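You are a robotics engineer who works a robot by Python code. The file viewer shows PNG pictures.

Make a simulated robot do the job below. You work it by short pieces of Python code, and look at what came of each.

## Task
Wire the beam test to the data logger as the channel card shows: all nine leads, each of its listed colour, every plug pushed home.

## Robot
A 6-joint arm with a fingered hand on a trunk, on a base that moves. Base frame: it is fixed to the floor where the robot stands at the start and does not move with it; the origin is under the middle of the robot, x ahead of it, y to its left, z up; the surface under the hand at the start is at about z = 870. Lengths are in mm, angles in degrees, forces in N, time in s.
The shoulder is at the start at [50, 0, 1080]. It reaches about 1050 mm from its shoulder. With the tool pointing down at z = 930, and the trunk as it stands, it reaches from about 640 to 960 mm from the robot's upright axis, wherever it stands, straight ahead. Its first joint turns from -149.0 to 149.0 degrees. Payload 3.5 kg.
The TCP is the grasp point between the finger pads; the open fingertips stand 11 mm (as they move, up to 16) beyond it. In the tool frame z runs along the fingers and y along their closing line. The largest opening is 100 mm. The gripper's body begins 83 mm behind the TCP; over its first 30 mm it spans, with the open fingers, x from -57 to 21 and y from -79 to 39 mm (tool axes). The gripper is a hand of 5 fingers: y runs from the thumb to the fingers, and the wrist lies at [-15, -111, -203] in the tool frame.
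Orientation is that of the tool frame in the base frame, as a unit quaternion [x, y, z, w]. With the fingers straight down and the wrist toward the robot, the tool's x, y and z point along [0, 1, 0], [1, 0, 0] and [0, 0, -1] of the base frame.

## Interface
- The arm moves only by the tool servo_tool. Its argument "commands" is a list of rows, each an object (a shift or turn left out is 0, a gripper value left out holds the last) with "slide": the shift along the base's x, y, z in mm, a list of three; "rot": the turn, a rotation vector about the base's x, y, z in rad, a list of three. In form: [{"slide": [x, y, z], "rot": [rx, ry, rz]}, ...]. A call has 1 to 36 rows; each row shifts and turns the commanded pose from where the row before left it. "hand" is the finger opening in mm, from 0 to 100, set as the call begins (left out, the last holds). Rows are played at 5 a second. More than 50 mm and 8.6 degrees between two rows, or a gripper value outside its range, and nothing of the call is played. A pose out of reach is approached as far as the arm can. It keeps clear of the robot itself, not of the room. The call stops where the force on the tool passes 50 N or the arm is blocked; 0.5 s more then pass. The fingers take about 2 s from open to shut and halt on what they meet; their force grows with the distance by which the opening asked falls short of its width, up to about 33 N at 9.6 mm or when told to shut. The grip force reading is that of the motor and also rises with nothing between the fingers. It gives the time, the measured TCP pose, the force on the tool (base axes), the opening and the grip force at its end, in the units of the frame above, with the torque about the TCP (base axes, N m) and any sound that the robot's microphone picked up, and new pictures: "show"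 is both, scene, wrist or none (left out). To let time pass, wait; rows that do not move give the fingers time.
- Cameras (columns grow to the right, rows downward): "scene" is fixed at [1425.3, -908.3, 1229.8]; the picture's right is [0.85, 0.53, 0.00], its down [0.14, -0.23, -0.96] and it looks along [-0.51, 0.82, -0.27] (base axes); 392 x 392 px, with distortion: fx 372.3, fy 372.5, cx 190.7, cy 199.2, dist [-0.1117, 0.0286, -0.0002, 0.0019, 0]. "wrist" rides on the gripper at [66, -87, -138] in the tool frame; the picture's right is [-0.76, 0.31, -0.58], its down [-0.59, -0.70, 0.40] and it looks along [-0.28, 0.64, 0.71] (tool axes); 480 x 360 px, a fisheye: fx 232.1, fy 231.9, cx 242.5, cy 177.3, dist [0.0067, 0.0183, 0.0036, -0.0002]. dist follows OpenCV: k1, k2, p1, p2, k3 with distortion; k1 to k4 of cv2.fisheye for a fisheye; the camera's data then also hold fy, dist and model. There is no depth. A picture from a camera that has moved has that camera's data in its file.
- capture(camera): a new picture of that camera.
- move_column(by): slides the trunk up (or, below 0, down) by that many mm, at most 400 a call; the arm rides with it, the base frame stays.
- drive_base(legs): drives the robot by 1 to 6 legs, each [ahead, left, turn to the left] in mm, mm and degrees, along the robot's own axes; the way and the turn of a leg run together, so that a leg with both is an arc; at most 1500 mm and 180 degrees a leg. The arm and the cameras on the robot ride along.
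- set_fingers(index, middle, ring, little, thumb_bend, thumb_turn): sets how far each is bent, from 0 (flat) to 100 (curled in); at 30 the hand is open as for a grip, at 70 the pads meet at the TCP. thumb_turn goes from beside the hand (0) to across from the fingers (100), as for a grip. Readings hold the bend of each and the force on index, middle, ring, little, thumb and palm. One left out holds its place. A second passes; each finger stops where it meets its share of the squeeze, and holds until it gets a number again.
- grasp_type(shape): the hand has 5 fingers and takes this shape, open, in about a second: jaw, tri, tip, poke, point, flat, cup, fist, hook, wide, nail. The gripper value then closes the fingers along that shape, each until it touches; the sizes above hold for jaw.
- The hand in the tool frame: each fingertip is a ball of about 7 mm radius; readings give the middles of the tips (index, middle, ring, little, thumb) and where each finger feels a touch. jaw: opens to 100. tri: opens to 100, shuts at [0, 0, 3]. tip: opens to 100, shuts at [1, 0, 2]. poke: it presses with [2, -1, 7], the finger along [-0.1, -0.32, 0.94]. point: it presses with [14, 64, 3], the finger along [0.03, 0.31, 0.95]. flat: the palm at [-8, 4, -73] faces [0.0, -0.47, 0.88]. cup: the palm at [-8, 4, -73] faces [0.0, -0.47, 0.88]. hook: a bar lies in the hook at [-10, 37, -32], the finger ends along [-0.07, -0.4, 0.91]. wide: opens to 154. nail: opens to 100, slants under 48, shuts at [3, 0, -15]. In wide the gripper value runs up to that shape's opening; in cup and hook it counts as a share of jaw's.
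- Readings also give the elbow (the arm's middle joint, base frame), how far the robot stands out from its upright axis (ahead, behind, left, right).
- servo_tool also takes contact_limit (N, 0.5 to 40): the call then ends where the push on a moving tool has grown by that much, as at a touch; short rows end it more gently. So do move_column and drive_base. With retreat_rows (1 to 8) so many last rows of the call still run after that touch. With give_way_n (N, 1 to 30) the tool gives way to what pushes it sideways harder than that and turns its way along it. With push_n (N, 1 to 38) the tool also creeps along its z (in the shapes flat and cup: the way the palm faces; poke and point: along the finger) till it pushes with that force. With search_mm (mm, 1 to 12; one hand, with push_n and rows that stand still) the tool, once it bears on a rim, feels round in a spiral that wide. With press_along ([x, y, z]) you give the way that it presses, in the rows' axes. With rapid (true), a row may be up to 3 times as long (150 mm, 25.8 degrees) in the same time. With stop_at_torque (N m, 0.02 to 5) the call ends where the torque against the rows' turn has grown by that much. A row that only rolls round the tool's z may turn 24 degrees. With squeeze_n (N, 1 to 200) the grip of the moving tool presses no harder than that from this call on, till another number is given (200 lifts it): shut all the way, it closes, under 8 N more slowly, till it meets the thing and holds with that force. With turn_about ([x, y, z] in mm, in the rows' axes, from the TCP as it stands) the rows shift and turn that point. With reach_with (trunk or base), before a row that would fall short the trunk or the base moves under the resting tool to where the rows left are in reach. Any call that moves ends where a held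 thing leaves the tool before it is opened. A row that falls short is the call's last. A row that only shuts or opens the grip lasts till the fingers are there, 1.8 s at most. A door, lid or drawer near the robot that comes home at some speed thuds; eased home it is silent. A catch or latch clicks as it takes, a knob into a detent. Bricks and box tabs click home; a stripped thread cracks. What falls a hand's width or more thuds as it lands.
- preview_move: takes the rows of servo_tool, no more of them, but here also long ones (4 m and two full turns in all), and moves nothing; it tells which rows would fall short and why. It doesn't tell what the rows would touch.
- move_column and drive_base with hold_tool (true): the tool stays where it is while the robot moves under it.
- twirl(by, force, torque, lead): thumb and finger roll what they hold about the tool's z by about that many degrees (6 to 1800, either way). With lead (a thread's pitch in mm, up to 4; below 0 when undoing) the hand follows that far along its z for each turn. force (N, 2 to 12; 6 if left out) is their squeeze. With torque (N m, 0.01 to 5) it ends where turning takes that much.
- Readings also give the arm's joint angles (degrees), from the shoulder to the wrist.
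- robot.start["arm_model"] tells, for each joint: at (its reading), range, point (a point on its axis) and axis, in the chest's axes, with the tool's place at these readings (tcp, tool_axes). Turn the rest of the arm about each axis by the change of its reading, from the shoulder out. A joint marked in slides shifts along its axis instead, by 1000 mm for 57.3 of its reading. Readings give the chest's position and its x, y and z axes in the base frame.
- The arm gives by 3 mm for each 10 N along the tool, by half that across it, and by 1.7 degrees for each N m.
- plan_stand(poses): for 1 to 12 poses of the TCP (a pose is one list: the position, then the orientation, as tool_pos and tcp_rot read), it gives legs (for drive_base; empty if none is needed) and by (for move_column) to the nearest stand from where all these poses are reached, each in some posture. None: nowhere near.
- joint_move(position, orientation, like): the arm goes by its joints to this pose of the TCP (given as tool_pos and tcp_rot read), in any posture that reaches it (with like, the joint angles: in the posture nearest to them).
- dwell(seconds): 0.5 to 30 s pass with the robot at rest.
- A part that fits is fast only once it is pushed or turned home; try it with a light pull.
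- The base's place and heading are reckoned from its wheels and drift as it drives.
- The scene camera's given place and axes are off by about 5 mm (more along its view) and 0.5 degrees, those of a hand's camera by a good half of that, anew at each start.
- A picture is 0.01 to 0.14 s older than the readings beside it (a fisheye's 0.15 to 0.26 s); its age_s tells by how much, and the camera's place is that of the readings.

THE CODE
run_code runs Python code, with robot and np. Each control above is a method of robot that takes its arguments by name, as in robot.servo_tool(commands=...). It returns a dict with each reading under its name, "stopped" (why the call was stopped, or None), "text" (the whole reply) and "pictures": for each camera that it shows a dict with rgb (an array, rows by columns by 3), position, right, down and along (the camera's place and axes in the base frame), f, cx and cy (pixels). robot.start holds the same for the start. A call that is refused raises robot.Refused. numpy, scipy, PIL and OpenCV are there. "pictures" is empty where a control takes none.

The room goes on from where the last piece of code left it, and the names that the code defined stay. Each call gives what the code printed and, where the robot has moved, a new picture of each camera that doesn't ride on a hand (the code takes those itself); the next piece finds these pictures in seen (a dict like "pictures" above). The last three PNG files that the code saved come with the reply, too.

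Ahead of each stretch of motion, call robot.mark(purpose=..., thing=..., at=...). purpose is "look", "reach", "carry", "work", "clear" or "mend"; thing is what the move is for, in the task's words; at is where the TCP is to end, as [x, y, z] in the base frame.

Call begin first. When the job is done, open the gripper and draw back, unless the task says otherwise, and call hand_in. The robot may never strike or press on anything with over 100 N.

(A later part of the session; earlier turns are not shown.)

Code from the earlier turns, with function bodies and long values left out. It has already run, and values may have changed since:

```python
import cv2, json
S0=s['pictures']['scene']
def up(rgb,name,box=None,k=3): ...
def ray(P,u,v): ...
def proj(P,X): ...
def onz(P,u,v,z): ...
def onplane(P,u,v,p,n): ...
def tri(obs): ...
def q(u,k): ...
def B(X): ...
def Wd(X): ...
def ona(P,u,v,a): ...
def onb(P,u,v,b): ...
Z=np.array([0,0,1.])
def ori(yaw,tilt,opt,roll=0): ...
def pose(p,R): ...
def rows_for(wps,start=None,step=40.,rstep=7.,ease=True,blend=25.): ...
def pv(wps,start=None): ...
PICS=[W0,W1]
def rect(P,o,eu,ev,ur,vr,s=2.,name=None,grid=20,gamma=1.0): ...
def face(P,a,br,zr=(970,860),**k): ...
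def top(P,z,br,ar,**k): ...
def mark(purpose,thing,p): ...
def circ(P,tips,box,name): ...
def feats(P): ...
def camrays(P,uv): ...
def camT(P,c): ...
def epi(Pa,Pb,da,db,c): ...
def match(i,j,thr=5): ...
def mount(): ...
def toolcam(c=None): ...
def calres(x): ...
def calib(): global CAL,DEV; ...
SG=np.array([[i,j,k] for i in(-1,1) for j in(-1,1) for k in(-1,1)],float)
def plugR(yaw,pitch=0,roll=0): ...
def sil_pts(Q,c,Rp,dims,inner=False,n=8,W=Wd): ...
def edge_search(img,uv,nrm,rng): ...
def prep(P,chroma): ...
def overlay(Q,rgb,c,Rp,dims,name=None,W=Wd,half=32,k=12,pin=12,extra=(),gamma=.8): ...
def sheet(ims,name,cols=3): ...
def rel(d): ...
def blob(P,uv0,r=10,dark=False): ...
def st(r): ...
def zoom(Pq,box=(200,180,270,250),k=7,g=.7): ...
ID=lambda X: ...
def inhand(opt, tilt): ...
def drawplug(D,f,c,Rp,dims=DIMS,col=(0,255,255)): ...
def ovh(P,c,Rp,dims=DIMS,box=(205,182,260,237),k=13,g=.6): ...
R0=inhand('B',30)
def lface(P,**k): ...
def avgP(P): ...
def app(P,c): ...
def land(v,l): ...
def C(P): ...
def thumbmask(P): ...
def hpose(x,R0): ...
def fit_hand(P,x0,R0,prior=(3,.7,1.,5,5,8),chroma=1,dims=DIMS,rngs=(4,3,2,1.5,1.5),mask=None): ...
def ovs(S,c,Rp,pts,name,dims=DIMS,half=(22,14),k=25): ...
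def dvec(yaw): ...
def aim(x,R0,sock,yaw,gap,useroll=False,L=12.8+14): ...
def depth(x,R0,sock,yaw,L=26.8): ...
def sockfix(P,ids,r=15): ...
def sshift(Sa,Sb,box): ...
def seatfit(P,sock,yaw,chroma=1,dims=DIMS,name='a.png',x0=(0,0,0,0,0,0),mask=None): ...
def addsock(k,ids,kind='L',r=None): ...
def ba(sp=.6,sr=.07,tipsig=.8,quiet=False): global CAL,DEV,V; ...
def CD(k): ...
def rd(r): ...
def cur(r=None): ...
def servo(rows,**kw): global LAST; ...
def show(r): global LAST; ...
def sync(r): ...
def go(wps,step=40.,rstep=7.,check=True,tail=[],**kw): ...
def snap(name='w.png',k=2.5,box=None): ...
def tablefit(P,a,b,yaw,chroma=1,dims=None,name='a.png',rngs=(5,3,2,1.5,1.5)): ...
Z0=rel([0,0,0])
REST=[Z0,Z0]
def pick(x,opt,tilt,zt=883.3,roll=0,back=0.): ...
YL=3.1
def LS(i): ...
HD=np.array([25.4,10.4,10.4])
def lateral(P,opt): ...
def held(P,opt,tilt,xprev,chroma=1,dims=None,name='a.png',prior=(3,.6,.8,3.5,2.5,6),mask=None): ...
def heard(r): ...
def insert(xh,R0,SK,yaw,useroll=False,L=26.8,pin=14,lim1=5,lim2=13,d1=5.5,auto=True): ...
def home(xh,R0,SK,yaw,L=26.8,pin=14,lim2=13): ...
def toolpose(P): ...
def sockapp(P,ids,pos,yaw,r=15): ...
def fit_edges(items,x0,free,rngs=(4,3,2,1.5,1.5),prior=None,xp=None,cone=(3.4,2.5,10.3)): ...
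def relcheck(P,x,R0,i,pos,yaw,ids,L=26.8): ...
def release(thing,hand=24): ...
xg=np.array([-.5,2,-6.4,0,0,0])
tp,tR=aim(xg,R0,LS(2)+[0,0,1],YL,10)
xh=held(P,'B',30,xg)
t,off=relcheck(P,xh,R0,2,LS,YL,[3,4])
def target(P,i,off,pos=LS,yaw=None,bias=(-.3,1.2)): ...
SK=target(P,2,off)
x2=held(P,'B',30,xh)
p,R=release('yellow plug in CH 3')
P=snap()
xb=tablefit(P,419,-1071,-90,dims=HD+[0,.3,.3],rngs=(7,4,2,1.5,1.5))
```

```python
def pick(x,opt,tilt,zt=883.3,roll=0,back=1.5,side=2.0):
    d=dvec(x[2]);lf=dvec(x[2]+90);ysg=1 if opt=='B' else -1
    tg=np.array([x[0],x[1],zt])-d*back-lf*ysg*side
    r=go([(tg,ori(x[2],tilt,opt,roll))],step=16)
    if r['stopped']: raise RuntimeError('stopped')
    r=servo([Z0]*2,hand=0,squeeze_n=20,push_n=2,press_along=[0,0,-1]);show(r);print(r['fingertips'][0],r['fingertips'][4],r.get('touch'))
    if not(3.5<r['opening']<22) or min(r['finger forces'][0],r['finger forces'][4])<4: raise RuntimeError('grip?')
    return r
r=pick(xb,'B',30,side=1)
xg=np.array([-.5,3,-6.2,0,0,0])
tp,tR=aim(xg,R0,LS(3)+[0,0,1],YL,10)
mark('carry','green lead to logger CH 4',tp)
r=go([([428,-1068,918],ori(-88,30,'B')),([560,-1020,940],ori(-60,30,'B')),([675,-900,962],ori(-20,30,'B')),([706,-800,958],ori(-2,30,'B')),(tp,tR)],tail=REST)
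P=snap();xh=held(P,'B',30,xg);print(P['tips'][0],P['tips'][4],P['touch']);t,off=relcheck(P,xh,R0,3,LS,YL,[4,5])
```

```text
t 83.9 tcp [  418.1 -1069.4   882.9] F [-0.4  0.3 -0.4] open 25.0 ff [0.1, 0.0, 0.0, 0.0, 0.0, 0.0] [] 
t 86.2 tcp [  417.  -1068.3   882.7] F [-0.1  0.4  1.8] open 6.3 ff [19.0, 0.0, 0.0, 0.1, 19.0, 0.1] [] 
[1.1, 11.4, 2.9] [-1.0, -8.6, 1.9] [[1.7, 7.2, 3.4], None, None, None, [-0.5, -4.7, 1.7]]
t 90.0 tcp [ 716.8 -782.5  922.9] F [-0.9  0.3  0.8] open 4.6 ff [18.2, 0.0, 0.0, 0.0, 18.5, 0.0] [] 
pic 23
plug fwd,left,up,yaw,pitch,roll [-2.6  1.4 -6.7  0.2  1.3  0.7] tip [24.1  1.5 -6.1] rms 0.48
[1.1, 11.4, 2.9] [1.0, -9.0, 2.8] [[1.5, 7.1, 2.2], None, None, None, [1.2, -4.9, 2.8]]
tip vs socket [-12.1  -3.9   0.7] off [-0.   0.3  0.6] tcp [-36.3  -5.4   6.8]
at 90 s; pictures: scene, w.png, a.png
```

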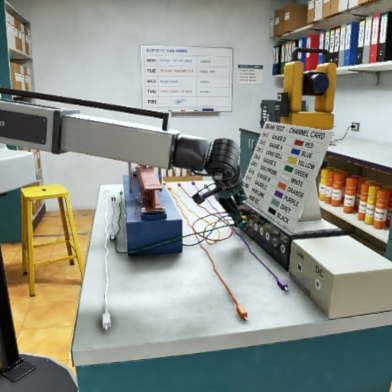

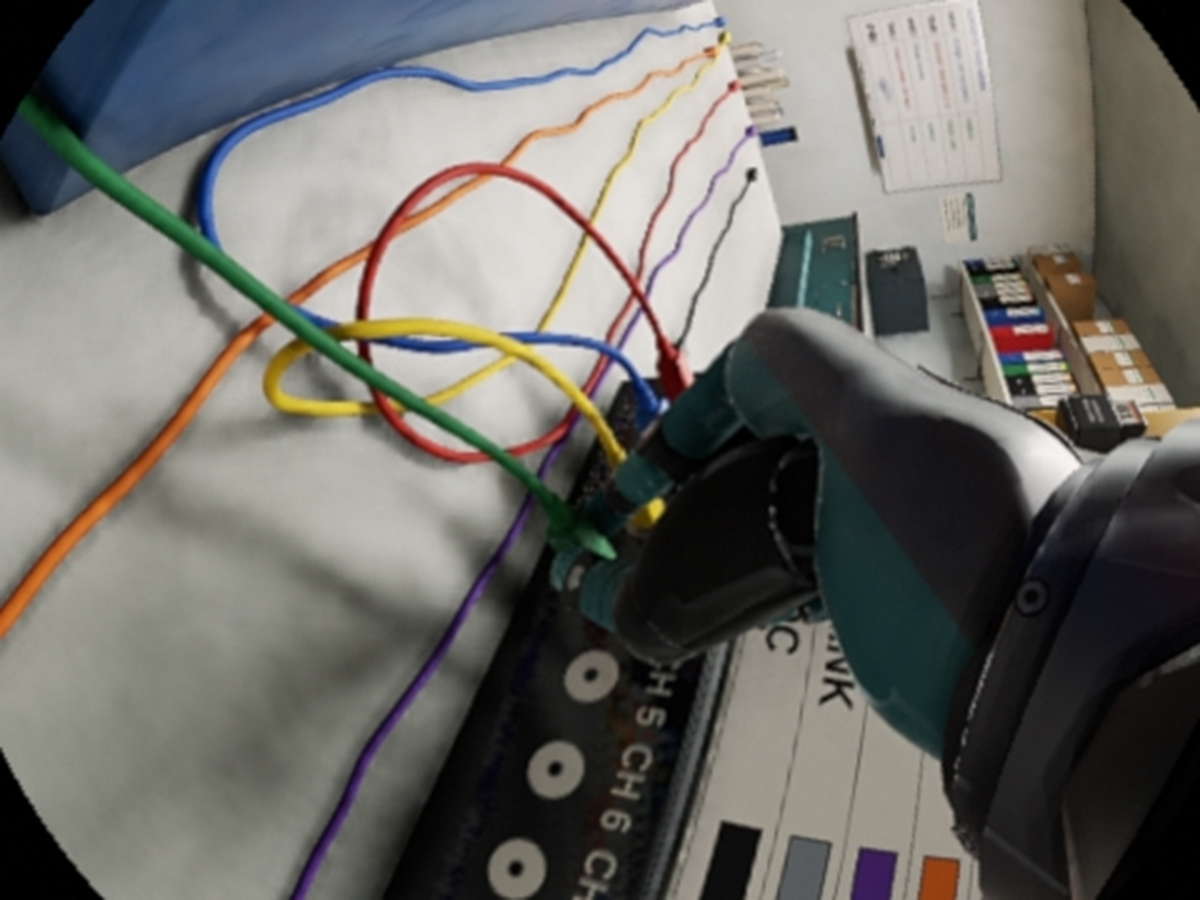

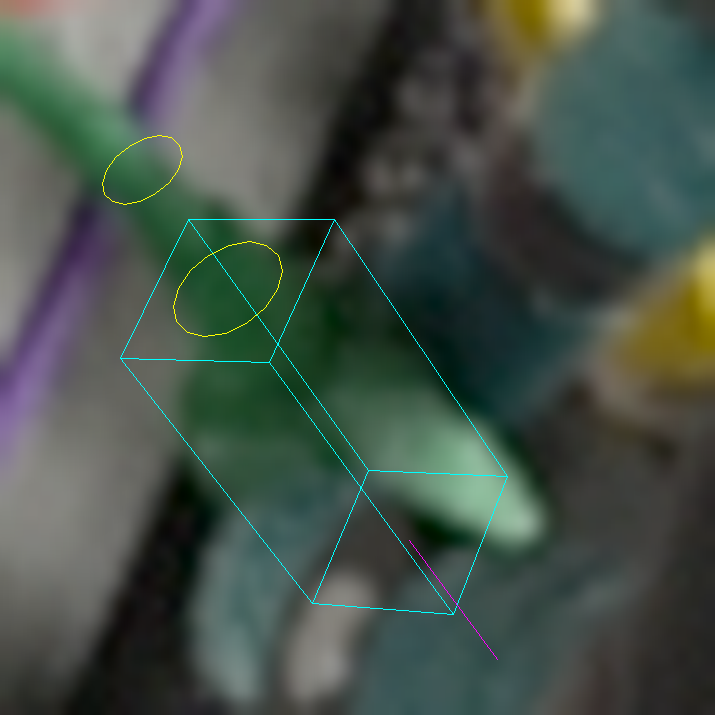

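```python
from scipy.optimize import minimize
HUE=dict(red=0,orange=22,yellow=50,green=135,blue=218,purple=275)
def like(P,col):
    x=P['rgb'].astype(np.float32)/255;x=cv2.resize(x,None,fx=4,fy=4,interpolation=cv2.INTER_CUBIC).clip(0,1);h=cv2.cvtColor(x,cv2.COLOR_RGB2HSV)
    if col in HUE:
        dh=abs((h[...,0]-HUE[col]+180)%360-180);w=dict(red=20,orange=16,yellow=20,green=24,blue=19,purple=30)[col]
        return 1/(1+np.exp(np.clip((dh-w)/3,-30,30)))/(1+np.exp(-(h[...,1]+.35*h[...,2]-.40)/.04))/(1+np.exp(-(h[...,1]-.14)/.02))
def model_mask(Q,c,Rp,dims,W,box,cone=(3.4,2.5,10.3),rr=1.2):
    m=np.zeros(((box[3]-box[1])*4,(box[2]-box[0])*4),np.uint8);an=np.linspace(0,2*np.pi,12,endpoint=False)
    bx=np.vstack([SG*(dims/2-rr*(1-np.eye(3)[k])*.6) for k in range(3)])
    cn=np.array([[x,r_*np.cos(t),r_*np.sin(t)] for x,r_ in[(-dims[0]/2,cone[0]),(-dims[0]/2-cone[2],cone[1])] for t in an])
    for pts in(bx,cn):
        uv=(proj(Q,W(c+pts@Rp.T))-box[:2]+.5)*4-.5
        cv2.fillConvexPoly(m,cv2.convexHull(np.round(uv*16).astype(np.int32)),255,cv2.LINE_AA,4)
    return m/255.
def regionfit(P,col,f,x0,prior,Q,W,box,mask=None,starts=None,dims=None):
    L=like(P,col)[box[1]*4:box[3]*4,box[0]*4:box[2]*4]-.5
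    if mask is not None: L=L*(cv2.resize(mask,None,fx=4,fy=4,interpolation=cv2.INTER_NEAREST)[box[1]*4:box[3]*4,box[0]*4:box[2]*4]>0)
    x0=np.array(x0,float);prior=np.array(prior,float)
    def cost(y):
        x=x0+y*prior;c,Rp,dims=f(x);return -(model_mask(Q,c,Rp,dims,W,box)*L).sum()/16+.5*np.sum(y**2)*1.2
    best=min((minimize(cost,s,method='Powell',options=dict(xtol=.02,ftol=1e-4,maxiter=8)) for s in starts),key=lambda s:s.fun)
    return x0+best.x*prior,L
def held(P,opt,tilt,xprev,col=None,chroma=1,dims=None,name='a.png',prior=(4,.6,.8,3.5,2.5,6),mask=None,edge=True):
    dims=HD if dims is None else dims;R0=inhand(opt,tilt)
    x0=np.array(xprev,float);x0[1]=lateral(P,opt);x0[3:]=0;x=x0;mask=thumbmask(P) if mask is None else mask;ims=[]
    if col in HUE:
        box=(195,172,270,247);big=dims+[.4,.8,.8]
        x,L=regionfit(P,col,lambda x:(*hpose(x,R0),big),x0,prior,toolcam(),ID,box,mask,[np.r_[s,np.zeros(5)] for s in(-.7,0,.9)])
        c,Rp=hpose(x,R0);print('region',x,'tip',R0.T@(c+Rp[:,0]*26.8));xr=x.copy()
        Pl=dict(P);Pl['rgb']=np.repeat((cv2.resize(like(P,col),(480,360),interpolation=cv2.INTER_AREA)*255).astype(np.uint8)[...,None],3,2);ims.append(ovh(Pl,c,Rp,dims=dims,g=1))
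    if edge:
        f=lambda x:(*hpose(x,R0),dims)
        x,e=fit_edges([(toolcam(),prep(P,chroma),f,ID,mask)],x,range(6),rngs=(1.5,1.5,1.2) if col in HUE else (3,2,1.5,1.5),prior=prior,xp=x0)
        c,Rp=hpose(x,R0);print('edges ',x,'tip',R0.T@(c+Rp[:,0]*26.8),round(e,2))
        if col in HUE: x=(x+xr)/2
    ims.insert(0,ovh(P,*hpose(x,R0),dims=dims))
    if name: sheet(ims,name)
    return x
for k,col,i in[(10,'red',0),(11,'red',0),(17,'blue',1),(18,'blue',1),(20,'yellow',2),(21,'yellow',2)]:
    x=held(PICS[k],'B',30,[0,0,-6.3,0,0,0],col,name=None);print(k,end=' ');relcheck(PICS[k],x,R0,i,LS,YL,[i+1,i+2])
xh=held(P,'B',30,[2,0,-6.3,0,0,0],'green');t,off=relcheck(P,xh,R0,3,LS,YL,[4,5])
```

```text
region [-2.1  1.3 -5.7  0.7  1.8  2.7] tip [24.7  1.6 -4.9]
edges  [-1.9  1.3 -6.4  0.2  0.1 -0.6] tip [24.9  1.4 -6.4] 0.32
10 tip vs socket [2.6 0.7 1.7] off [-0.  -0.5 -0.1] tcp [-22.2  -2.6   6.5]
region [-2.   1.  -5.1 -3.9  1.2  4.7] tip [24.7 -0.8 -4.5]
edges  [-2.6  0.8 -5.  -1.9 -0.7  0.1] tip [24.2 -0.  -5.3] 0.43
11 tip vs socket [10.6 -0.4  2.4] off [-0.  -0.9  0.8] tcp [-13.9  -1.8   6.5]
region [-4.   4.  -5.5 -2.8  1.3  3.7] tip [22.8  2.7 -4.8]
edges  [-3.3  3.8 -6.3 -3.4 -0.8  0.2] tip [23.5  2.2 -6.7] 0.29
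17 tip vs socket [-1.5  0.2  0.5] off [-0.  -0.9 -0. ] tcp [-24.6  -2.6   6.3]
region [-3.7  3.5 -5.5 -1.4  3.8  3. ] tip [23.   2.8 -3.7]
edges  [-3.   3.2 -6.1 -1.8  0.3 -0.3] tip [23.8  2.4 -6. ] 0.3
18 tip vs socket [11.2 -0.7  2.4] off [-0.  -0.2  1.3] tcp [-12.2  -3.7   7.4]
region [-2.5  4.1 -5.3 -0.6  3.2  2. ] tip [24.2  3.8 -3.8]
edges  [-0.8  4.  -5.5  1.1  1.6 -0.5] tip [26.   4.5 -4.8] 0.37
20 tip vs socket [-11.6   2.3   3.2] off [-0.   0.1 -0.2] tcp [-36.7  -2.    7.7]
region [-8.7  3.4 -5.9 -0.7  6.   3.3] tip [17.9  3.1 -3.1]
edges  [-4.5  3.4 -6.3  1.   0.5 -0.7] tip [22.3  3.9 -6.1] 0.42
21 tip vs socket [ 7.  -1.5  2.6] off [-0.   0.6  0.7] tcp [-13.2  -4.3   7.5]
region [ 2.1  1.7 -5.7  1.7  3.  -1.3] tip [28.9  2.5 -4.3]
edges  [ 2.3  1.5 -6.4  1.2  0.4 -0.5] tip [29.1  2.1 -6.2] 0.2
tip vs socket [-7.4 -3.2  1.5] off [-0.   0.3  0.6] tcp [-36.3  -5.4   6.8]
at 90 s; pictures: a.png
```

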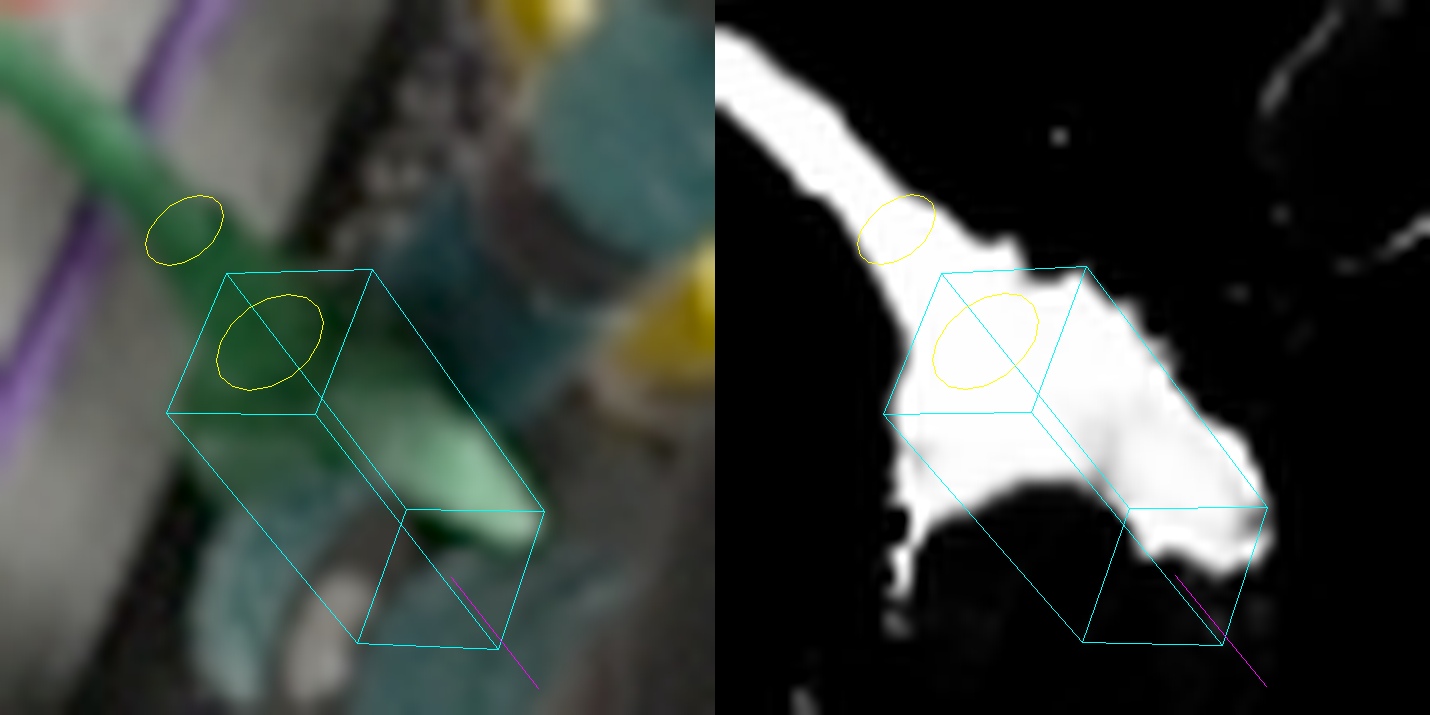

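```python
_held=held
def held(P,opt,tilt,xprev,col=None,chroma=1,dims=None,name='a.png',prior=(4,.6,.8,3.5,2.5,6),mask=None,start=None):
    dims=HD if dims is None else dims;R0=inhand(opt,tilt)
    x0=np.array(xprev,float);x0[1]=lateral(P,opt);x0[3:]=0;x=x0.copy();mask=thumbmask(P) if mask is None else mask
    f=lambda x:(*hpose(x,R0),dims);cands=[x0]
    if col in HUE:
        box=(195,172,270,247);big=dims+[.4,.8,.8]
        xr,L=regionfit(P,col,lambda x:(*hpose(x,R0),big),x0,prior,toolcam(),ID,box,mask,[np.r_[s,np.zeros(5)] for s in(-.7,0,.9)]);cands=[xr,(xr+x0)/2]
    if start is not None: cands=[np.array(start,float)]
    res=[fit_edges([(toolcam(),prep(P,chroma),f,ID,mask)],x,range(6),rngs=(2,1.5,1.5,1.2),prior=prior,xp=x0) for x in cands]
    x,e=min(res,key=lambda s:s[1]);c,Rp=hpose(x,R0);print('held',x,'tip',R0.T@(c+Rp[:,0]*(dims[0]/2+14.1)),round(e,2))
    if name: ovh(P,c,Rp,dims=dims).save(name)
    return x
xh=held(P,'B',30,[2,0,-6.3,0,0,0],'green',name=None);t,off=relcheck(P,xh,R0,3,LS,YL,[4,5])
SK=target(P,3,off);print(SK-LS(3))
mark('work','green plug into logger CH 4',aim(xh,R0,SK,YL,-13)[0])
r=insert(xh,R0,SK,YL,lim1=6)
P=snap(None);x2=held(P,'B',30,xh,'green');relcheck(P,x2,R0,3,LS,YL,[4,5]);
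```

```text
held [ 2.3  1.5 -6.4  1.1  0.4 -0.6] tip [29.1  2.  -6.2] 0.21
tip vs socket [-7.3 -3.5  0.5] off [-0.   0.3  0.6] tcp [-36.3  -5.4   6.8]
[0.1 0.9 2.1]
t 92.1 tcp [ 728.2 -778.6  921.6] F [-4.5 -1.6  1.4] open 5.1 ff [18.8, 0.0, 0.0, 0.1, 19.9, 0.1] [] 
depth [ 5.  -0.5 -0.6] F [-4.6 -1.3  1.4]
t 94.9 tcp [ 736.4 -777.3  922.6] F [-7.9 -1.1  0.1] open 5.3 ff [20.2, 0.0, 0.0, 0.0, 20.6, 0.0] ['heard: snap'] STOP: stopped in row 11: the force on the tool changed by as much as was asked; the commanded po
depth [12.8 -0.2 -0.5] F [-7.9 -0.7  0.1]
pic 24
held [ 0.9  1.5 -6.8  2.7  0.6 -0.8] tip [27.6  2.7 -6.5] 0.29
tip vs socket [12.   0.2  1. ] off [-0.   0.8  0.2] tcp [-15.6  -2.1   8. ]
at 95 s; pictures: scene, a.png
```

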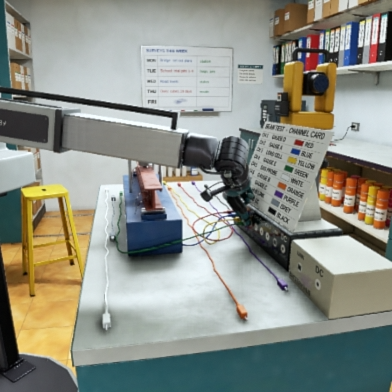

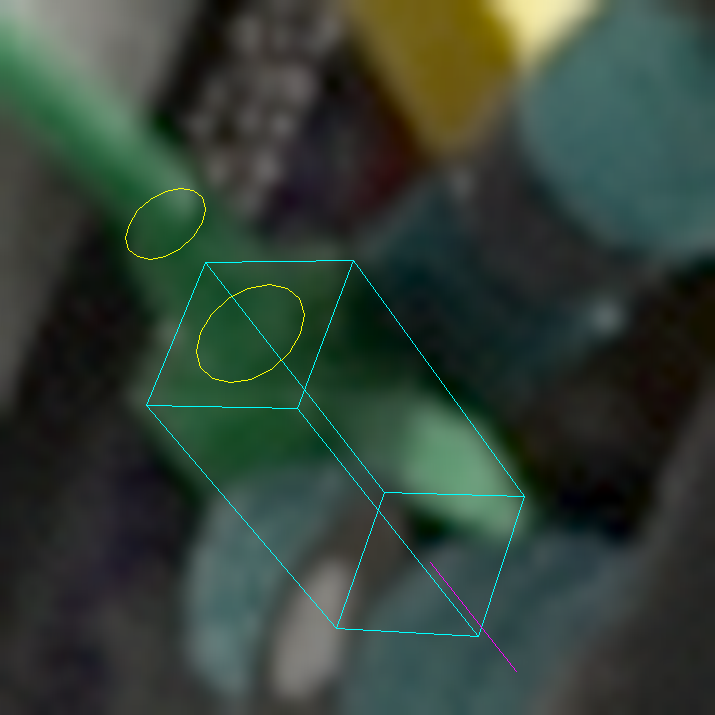

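```python
S=robot.capture(camera='scene')['pictures']['scene']
sheet([zoom(S0,(95,175,165,275),9,1),zoom(S,(95,175,165,275),9,1)],'a.png')
up(S['rgb'],'s.png',(90,170,310,330),6)
```

```text
at 95 s; pictures: a.png, s.png
```

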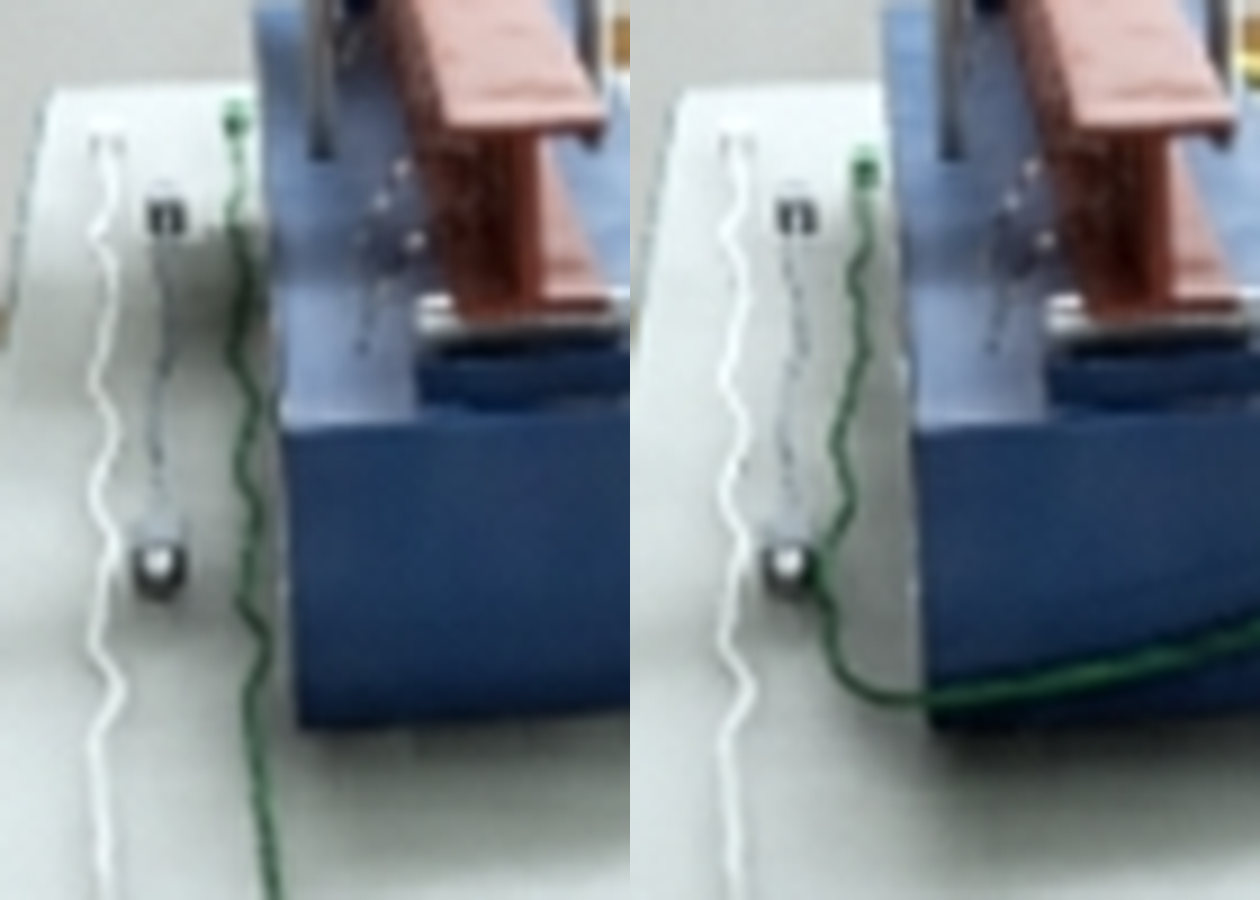

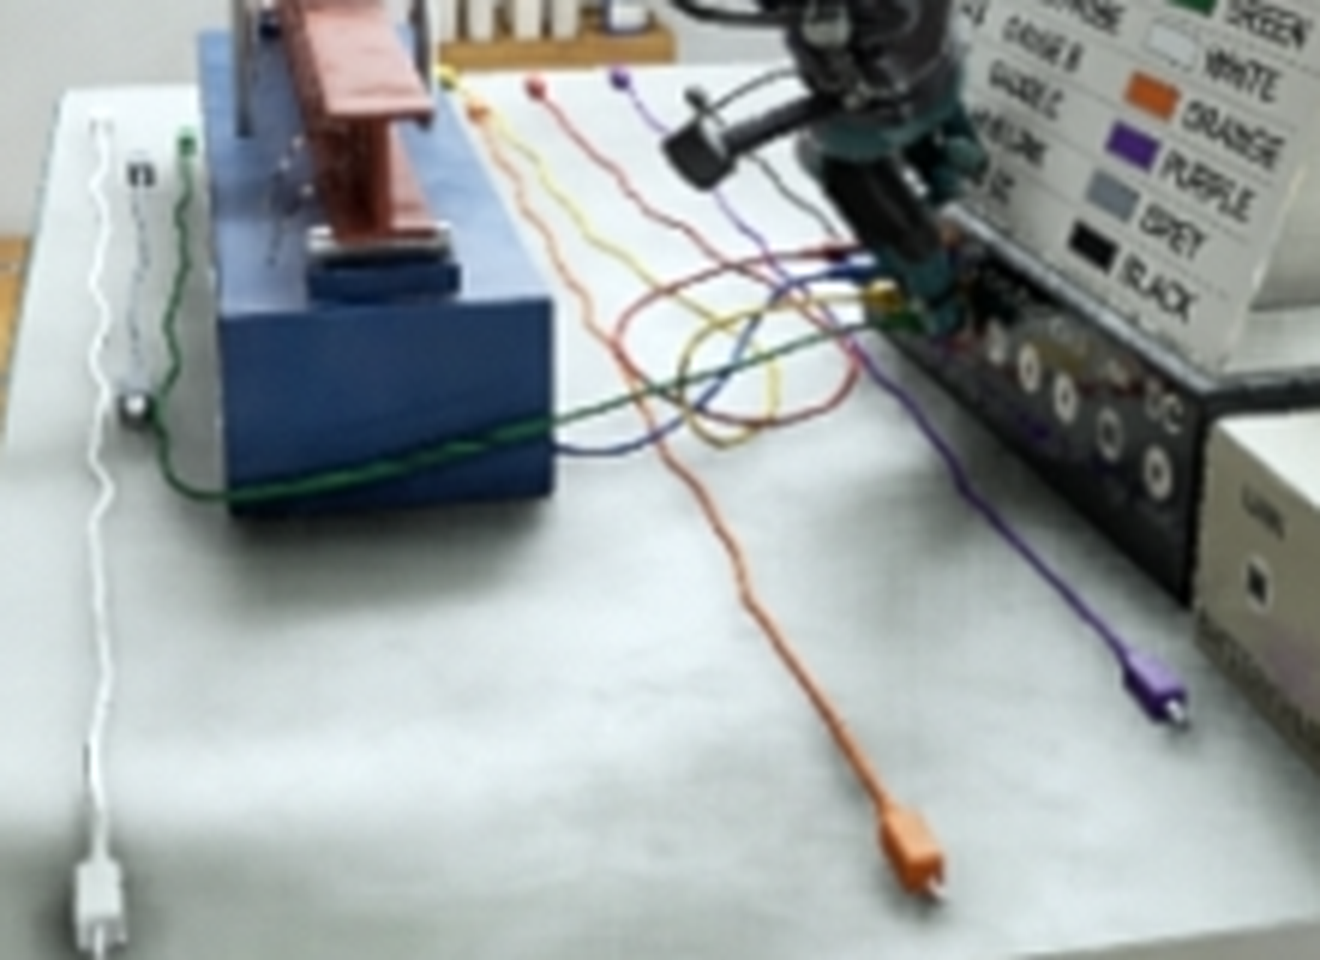

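```python
p,R=release('green plug in CH 4')
mark('reach','white lead, logger-end plug',[386,-1100,882])
r=go([(p+[-8,0,50],R),([695,-845,995],ori(-12,30,'B')),([500,-1060,975],ori(-78,30,'B')),([386,-1098,915],ori(-90,30,'B'))],tail=REST)
P=snap();xb=tablefit(P,386,-1101,-90,chroma=0,dims=HD+[0,.3,.3],rngs=(5,3,2,1.5,1.5))
```

```text
t 97.4 tcp [ 736.2 -778.4  921.4] F [ 0.6  0.4 -0.6] open 23.2 ff [0.1, 0.0, 0.1, 0.1, 0.0, 0.1] [] 
t 101.6 tcp [  387.8 -1098.9   914. ] F [-0.5  0.6 -0.1] open 23.1 ff [0.0, 0.0, 0.0, 0.0, 0.1, 0.0] [] 
pic 25
plug on bench [  386.7 -1100.3   -88.8] 0.62
at 102 s; pictures: scene, w.png, a.png
```

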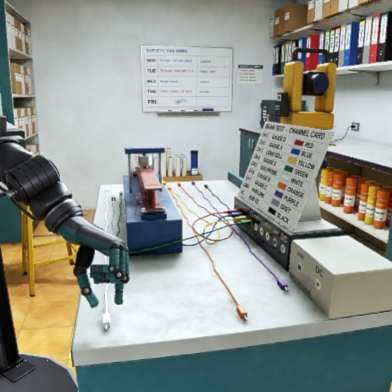

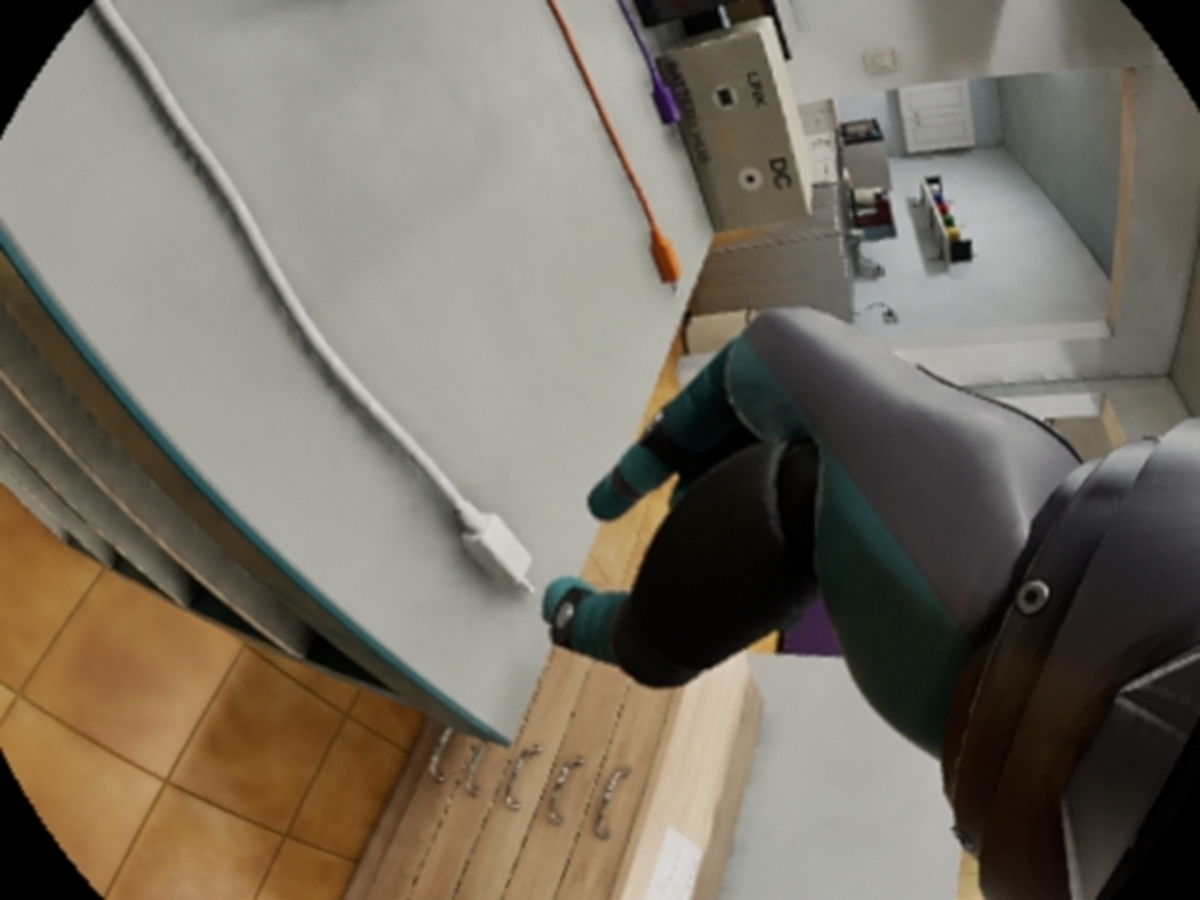

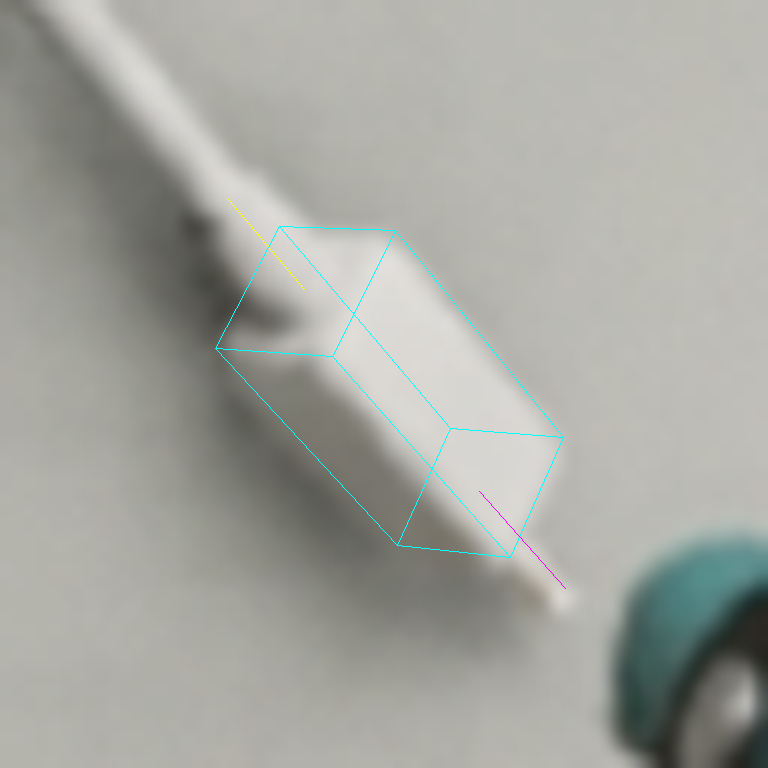

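```python
xb=np.array([386.0,-1100.5,-90.])
r=pick(xb,'B',30,side=1,back=0.5)
fw=(np.r_[xb[:2],0]-cur()[0])@dvec(xb[2]);print('fwd',fw)
xg=np.array([fw-1,2.5,-6.3,0,0,0])
tp,tR=aim(xg,R0,LS(4)+[0,0,1],YL,10)
mark('carry','white lead to logger CH 5',tp)
r=go([([398,-1108,918],ori(-88,30,'B')),([520,-1090,940],ori(-62,30,'B')),([670,-940,960],ori(-22,30,'B')),([708,-835,955],ori(-2,30,'B')),(tp,tR)],tail=REST)
P=snap();xh=held(P,'B',30,xg,chroma=0);print(P['tips'][0],P['tips'][4],P['touch']);t,off=relcheck(P,xh,R0,4,LS,YL,[5,6])
```

```text
t 102.7 tcp [  386.9 -1101.4   884.2] F [-0.6 -0.4  0.4] open 23.1 ff [0.1, 0.1, 0.0, 0.0, 0.0, 0.0] [] 
t 105.2 tcp [  386.1 -1100.9   884.1] F [ 1.2 -0.5  3.1] open 6.9 ff [18.2, 0.0, 0.0, 0.0, 17.6, 0.0] [] 
[0.9, 13.3, 2.9] [0.4, -5.5, 2.5] [[0.3, 10.7, 3.3], None, None, None, [0.8, -0.8, 3.3]]
fwd -0.38814115384002434
t 109.0 tcp [ 719.6 -814.5  919.4] F [-0.7 -0.9 -0.2] open 6.6 ff [19.7, 0.1, 0.0, 0.0, 19.9, 0.1] [] 
pic 26
held [-3.3  3.5 -6.6 -5.5 -1.8  0.6] tip [23.4  0.9 -7.5] 0.49
[0.9, 13.3, 2.9] [1.1, -6.8, 3.6] [[1.6, 9.8, 3.2], None, None, None, [0.6, -1.4, 2.4]]
tip vs socket [-11.9  -2.4  -2.7] off [0.  1.1 0.5] tcp [-35.3  -3.2   5. ]
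at 110 s; pictures: scene, w.png, a.png
```

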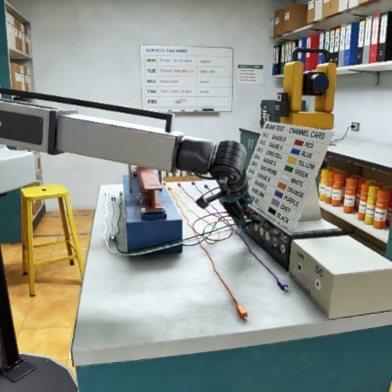

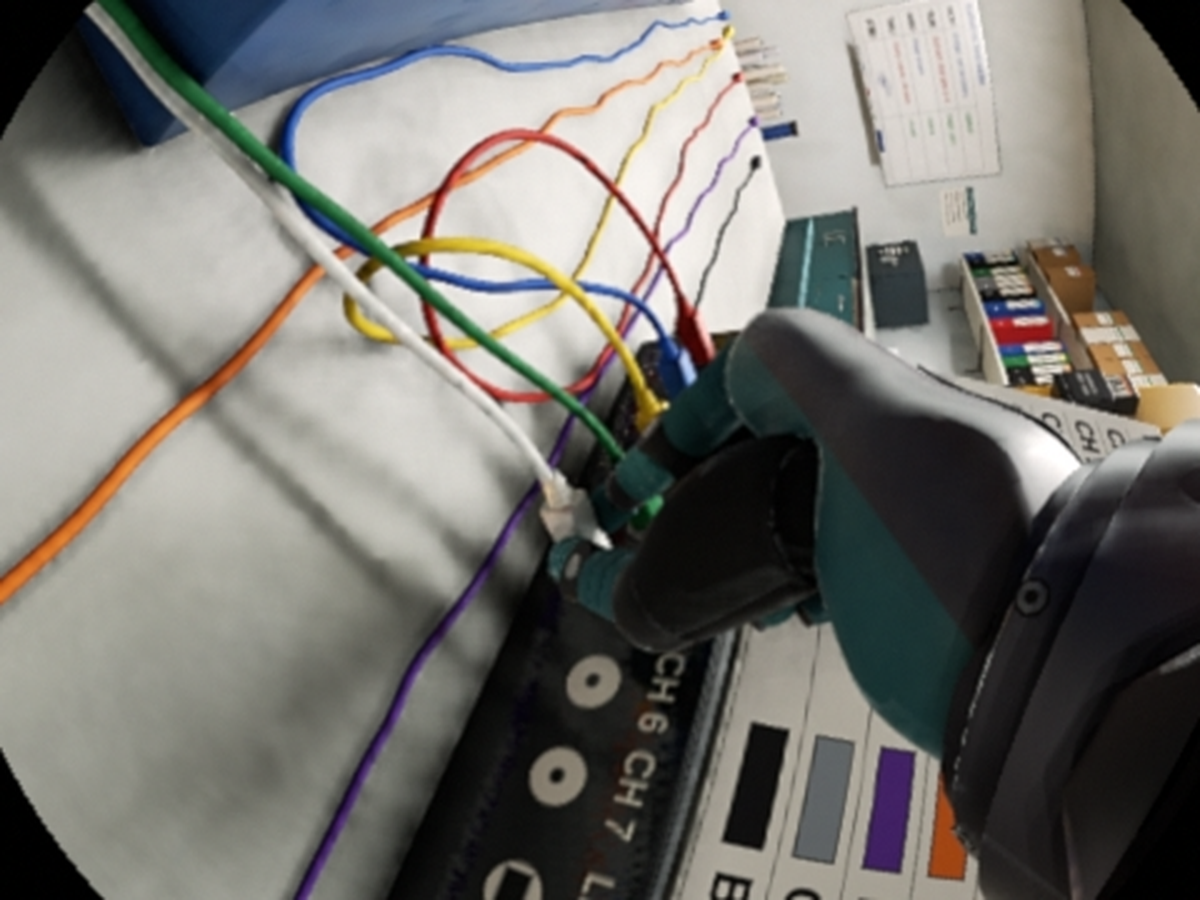

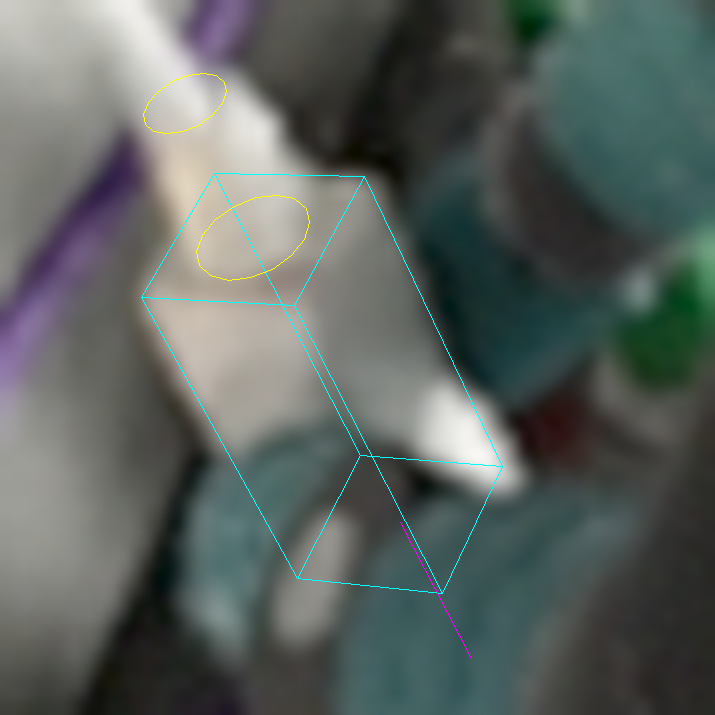

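```python
Pa=P;P=snap(None)
ims=[]
for Pk in(Pa,P):
    x=held(Pk,'B',30,[-2,0,-6.0,0,0,0],chroma=0,dims=HD+[.8,.9,.9],name=None,start=[-2,3.7,-6,-4,-1,0],prior=(4,.6,1,5,4,8));ims.append(ovh(Pk,*hpose(x,R0),dims=HD+[.8,.9,.9],g=.9))
sheet(ims,'a.png');xh=x;t,off=relcheck(P,xh,R0,4,LS,YL,[5,6])
S=robot.capture(camera='scene')['pictures']['scene']
p,R=cur();c,Rp=hpose(xh,R0);ovs(S,p+R@c,R@Rp,[LS(i) for i in range(4,7)],'b.png')
```

```text
pic 27
held [-2.2  3.9 -7.2 -6.  -3.2 -5.2] tip [24.8  1.1 -8.7] 0.49
held [-2.2  3.9 -7.5 -4.  -3.1 -2.2] tip [24.9  2.  -9. ] 0.45
tip vs socket [-10.8  -1.3  -4.2] off [0.  1.1 0.5] tcp [-35.2  -3.2   4.9]
at 110 s; pictures: a.png, b.png
```

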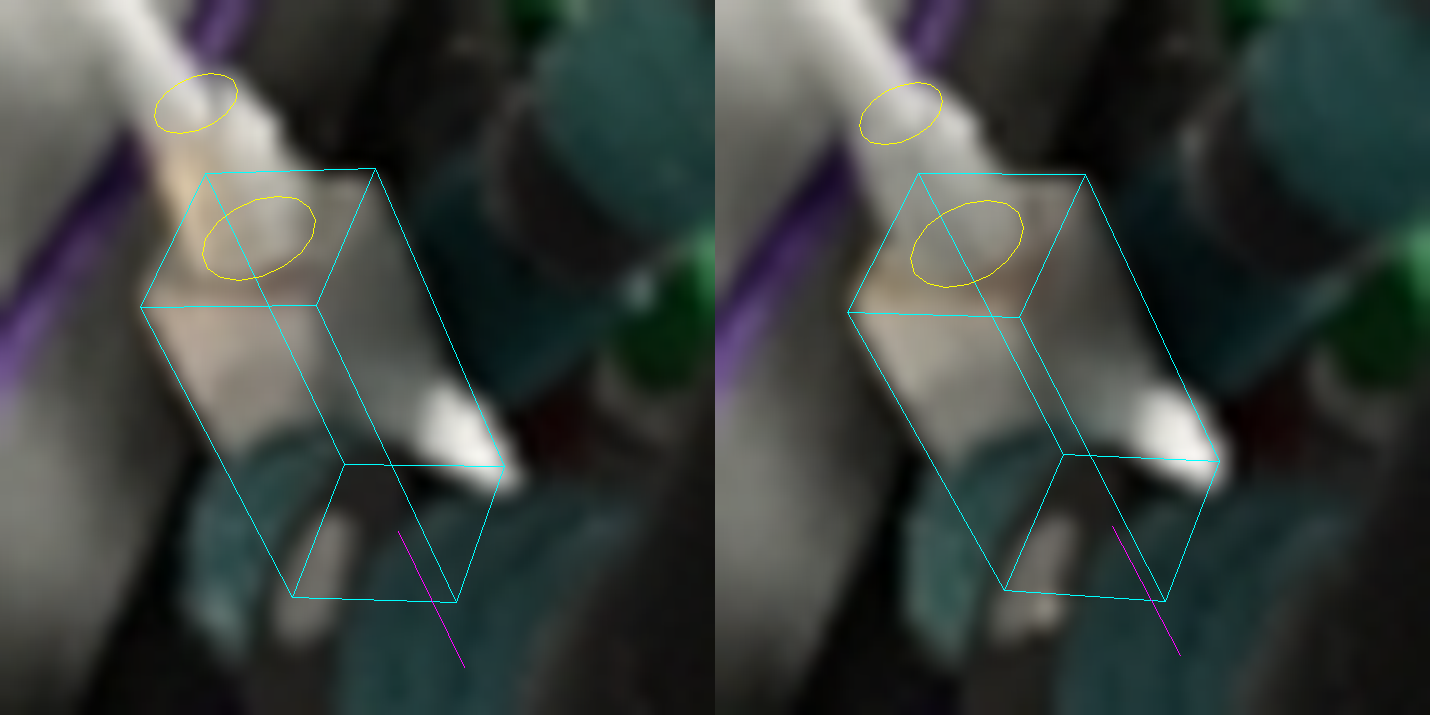

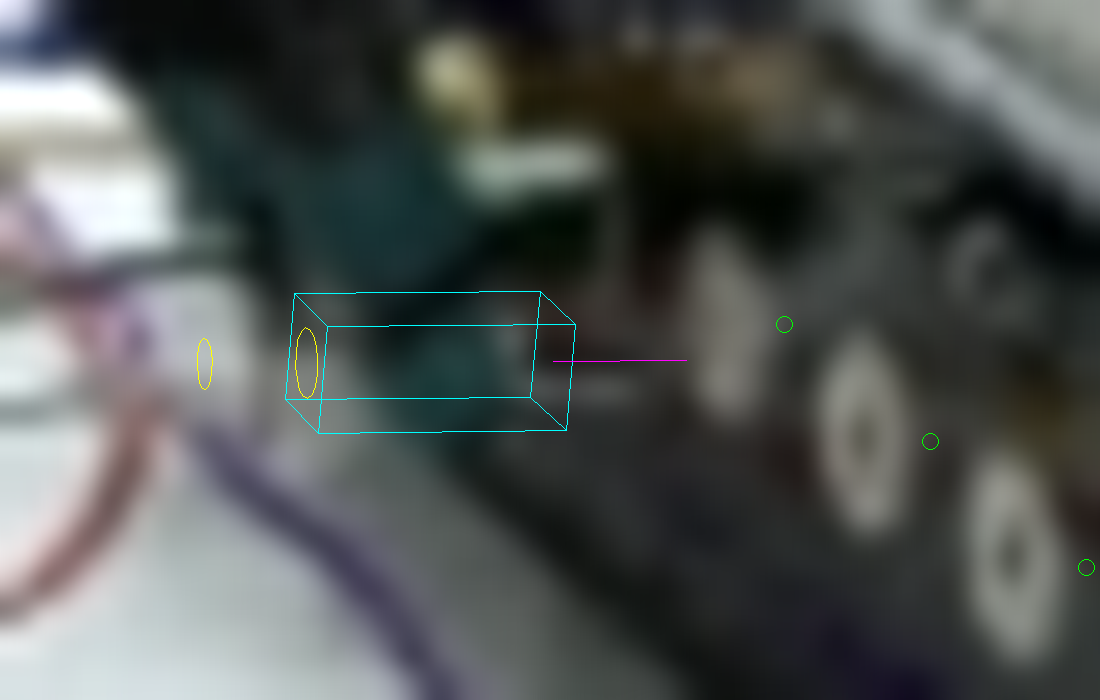

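```python
xh=np.array([-2.2,3.9,-7.1,-4.7,-3,0])
SK=target(P,4,off);print(SK-LS(4))
mark('work','white plug into logger CH 5',aim(xh,R0,SK,YL,-13)[0])
r=insert(xh,R0,SK,YL,lim1=6)
P=snap(None);x2=held(P,'B',30,xh,chroma=0,dims=HD+[.8,.9,.9],start=xh);relcheck(P,x2,R0,4,LS,YL,[5,6]);
```

```text
[0.  0.5 2.4]
t 111.7 tcp [ 727.  -813.3  923.2] F [-3.5 -0.3  0.8] open 5.2 ff [18.8, 0.0, 0.1, 0.0, 18.9, 0.1] [] STOP: stopped in row 7: the force on the tool changed by as much as was asked; the commanded pos
depth [-2.8  1.4 -0.8] F [-3.5 -0.1  0.8]
NOT IN
pic 28
held [-1.1  4.  -7.8 -2.1 -1.4 -0.3] tip [26.1  3.  -8.5] 0.32
tip vs socket [-1.8  1.6  1.4] off [0.  1.3 0.5] tcp [-27.5  -3.4   8.8]
at 112 s; pictures: scene, a.png
```

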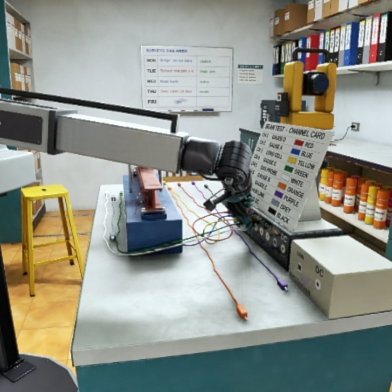

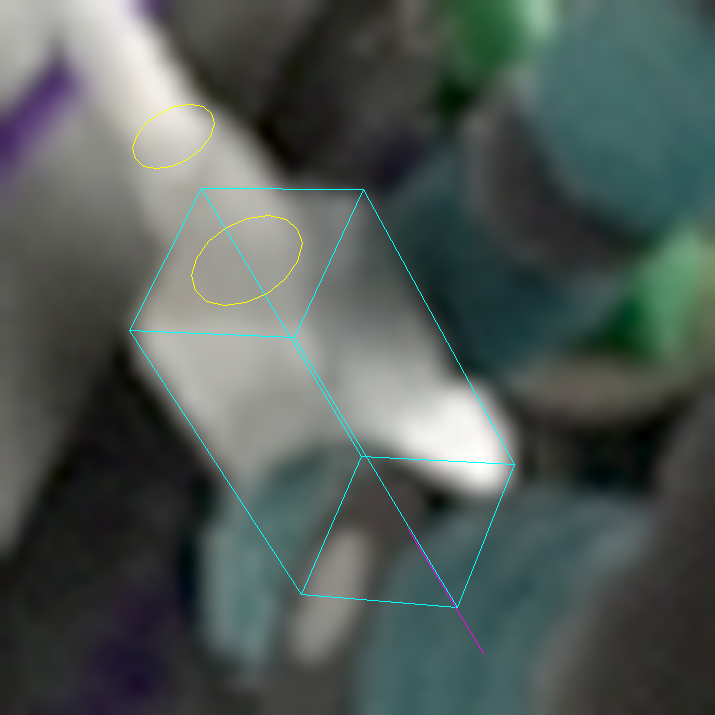

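```python
def retry(dl,dz,yaw=None,lim=6):
    yaw=YL if yaw is None else yaw;d=dvec(yaw);e=dvec(yaw+90)
    r=servo([rel(-d*2.5),rel(-d*.3+Z*dz+e*dl)]+[rel(d*1.4)]*7,contact_limit=lim);show(r);return r
xh=x2;p0=cur()[0]
mark('mend','white plug into logger CH 5',aim(xh,R0,SK,YL,-13)[0])
r=retry(-2.3,.3);adv=(cur()[0]-p0)@dvec(YL);print(adv,depth(xh,R0,SK,YL))
if adv>4: r=home(xh,R0,SK,YL)
P=snap(None);x2=held(P,'B',30,xh,chroma=0,dims=HD+[.8,.9,.9],start=xh);relcheck(P,x2,R0,4,LS,YL,[5,6]);
```

```text
t 113.6 tcp [ 726.1 -815.8  923.8] F [-3.8 -0.8 -0.5] open 5.1 ff [19.4, 0.1, 0.0, 0.1, 18.5, 0.0] [] STOP: stopped in row 7: the force on the tool changed by as much as was asked; the commanded pos
-1.0359208397568742 [-2.8  0.4 -0.1]
pic 29
held [ 0.2  4.2 -8.6  5.   0.6  0.8] tip [27.3  6.5 -8.3] 0.37
tip vs socket [-1.1  3.1  1.9] off [0.  1.6 0.6] tcp [-27.8  -5.6   9.2]
at 114 s; pictures: scene, a.png
```

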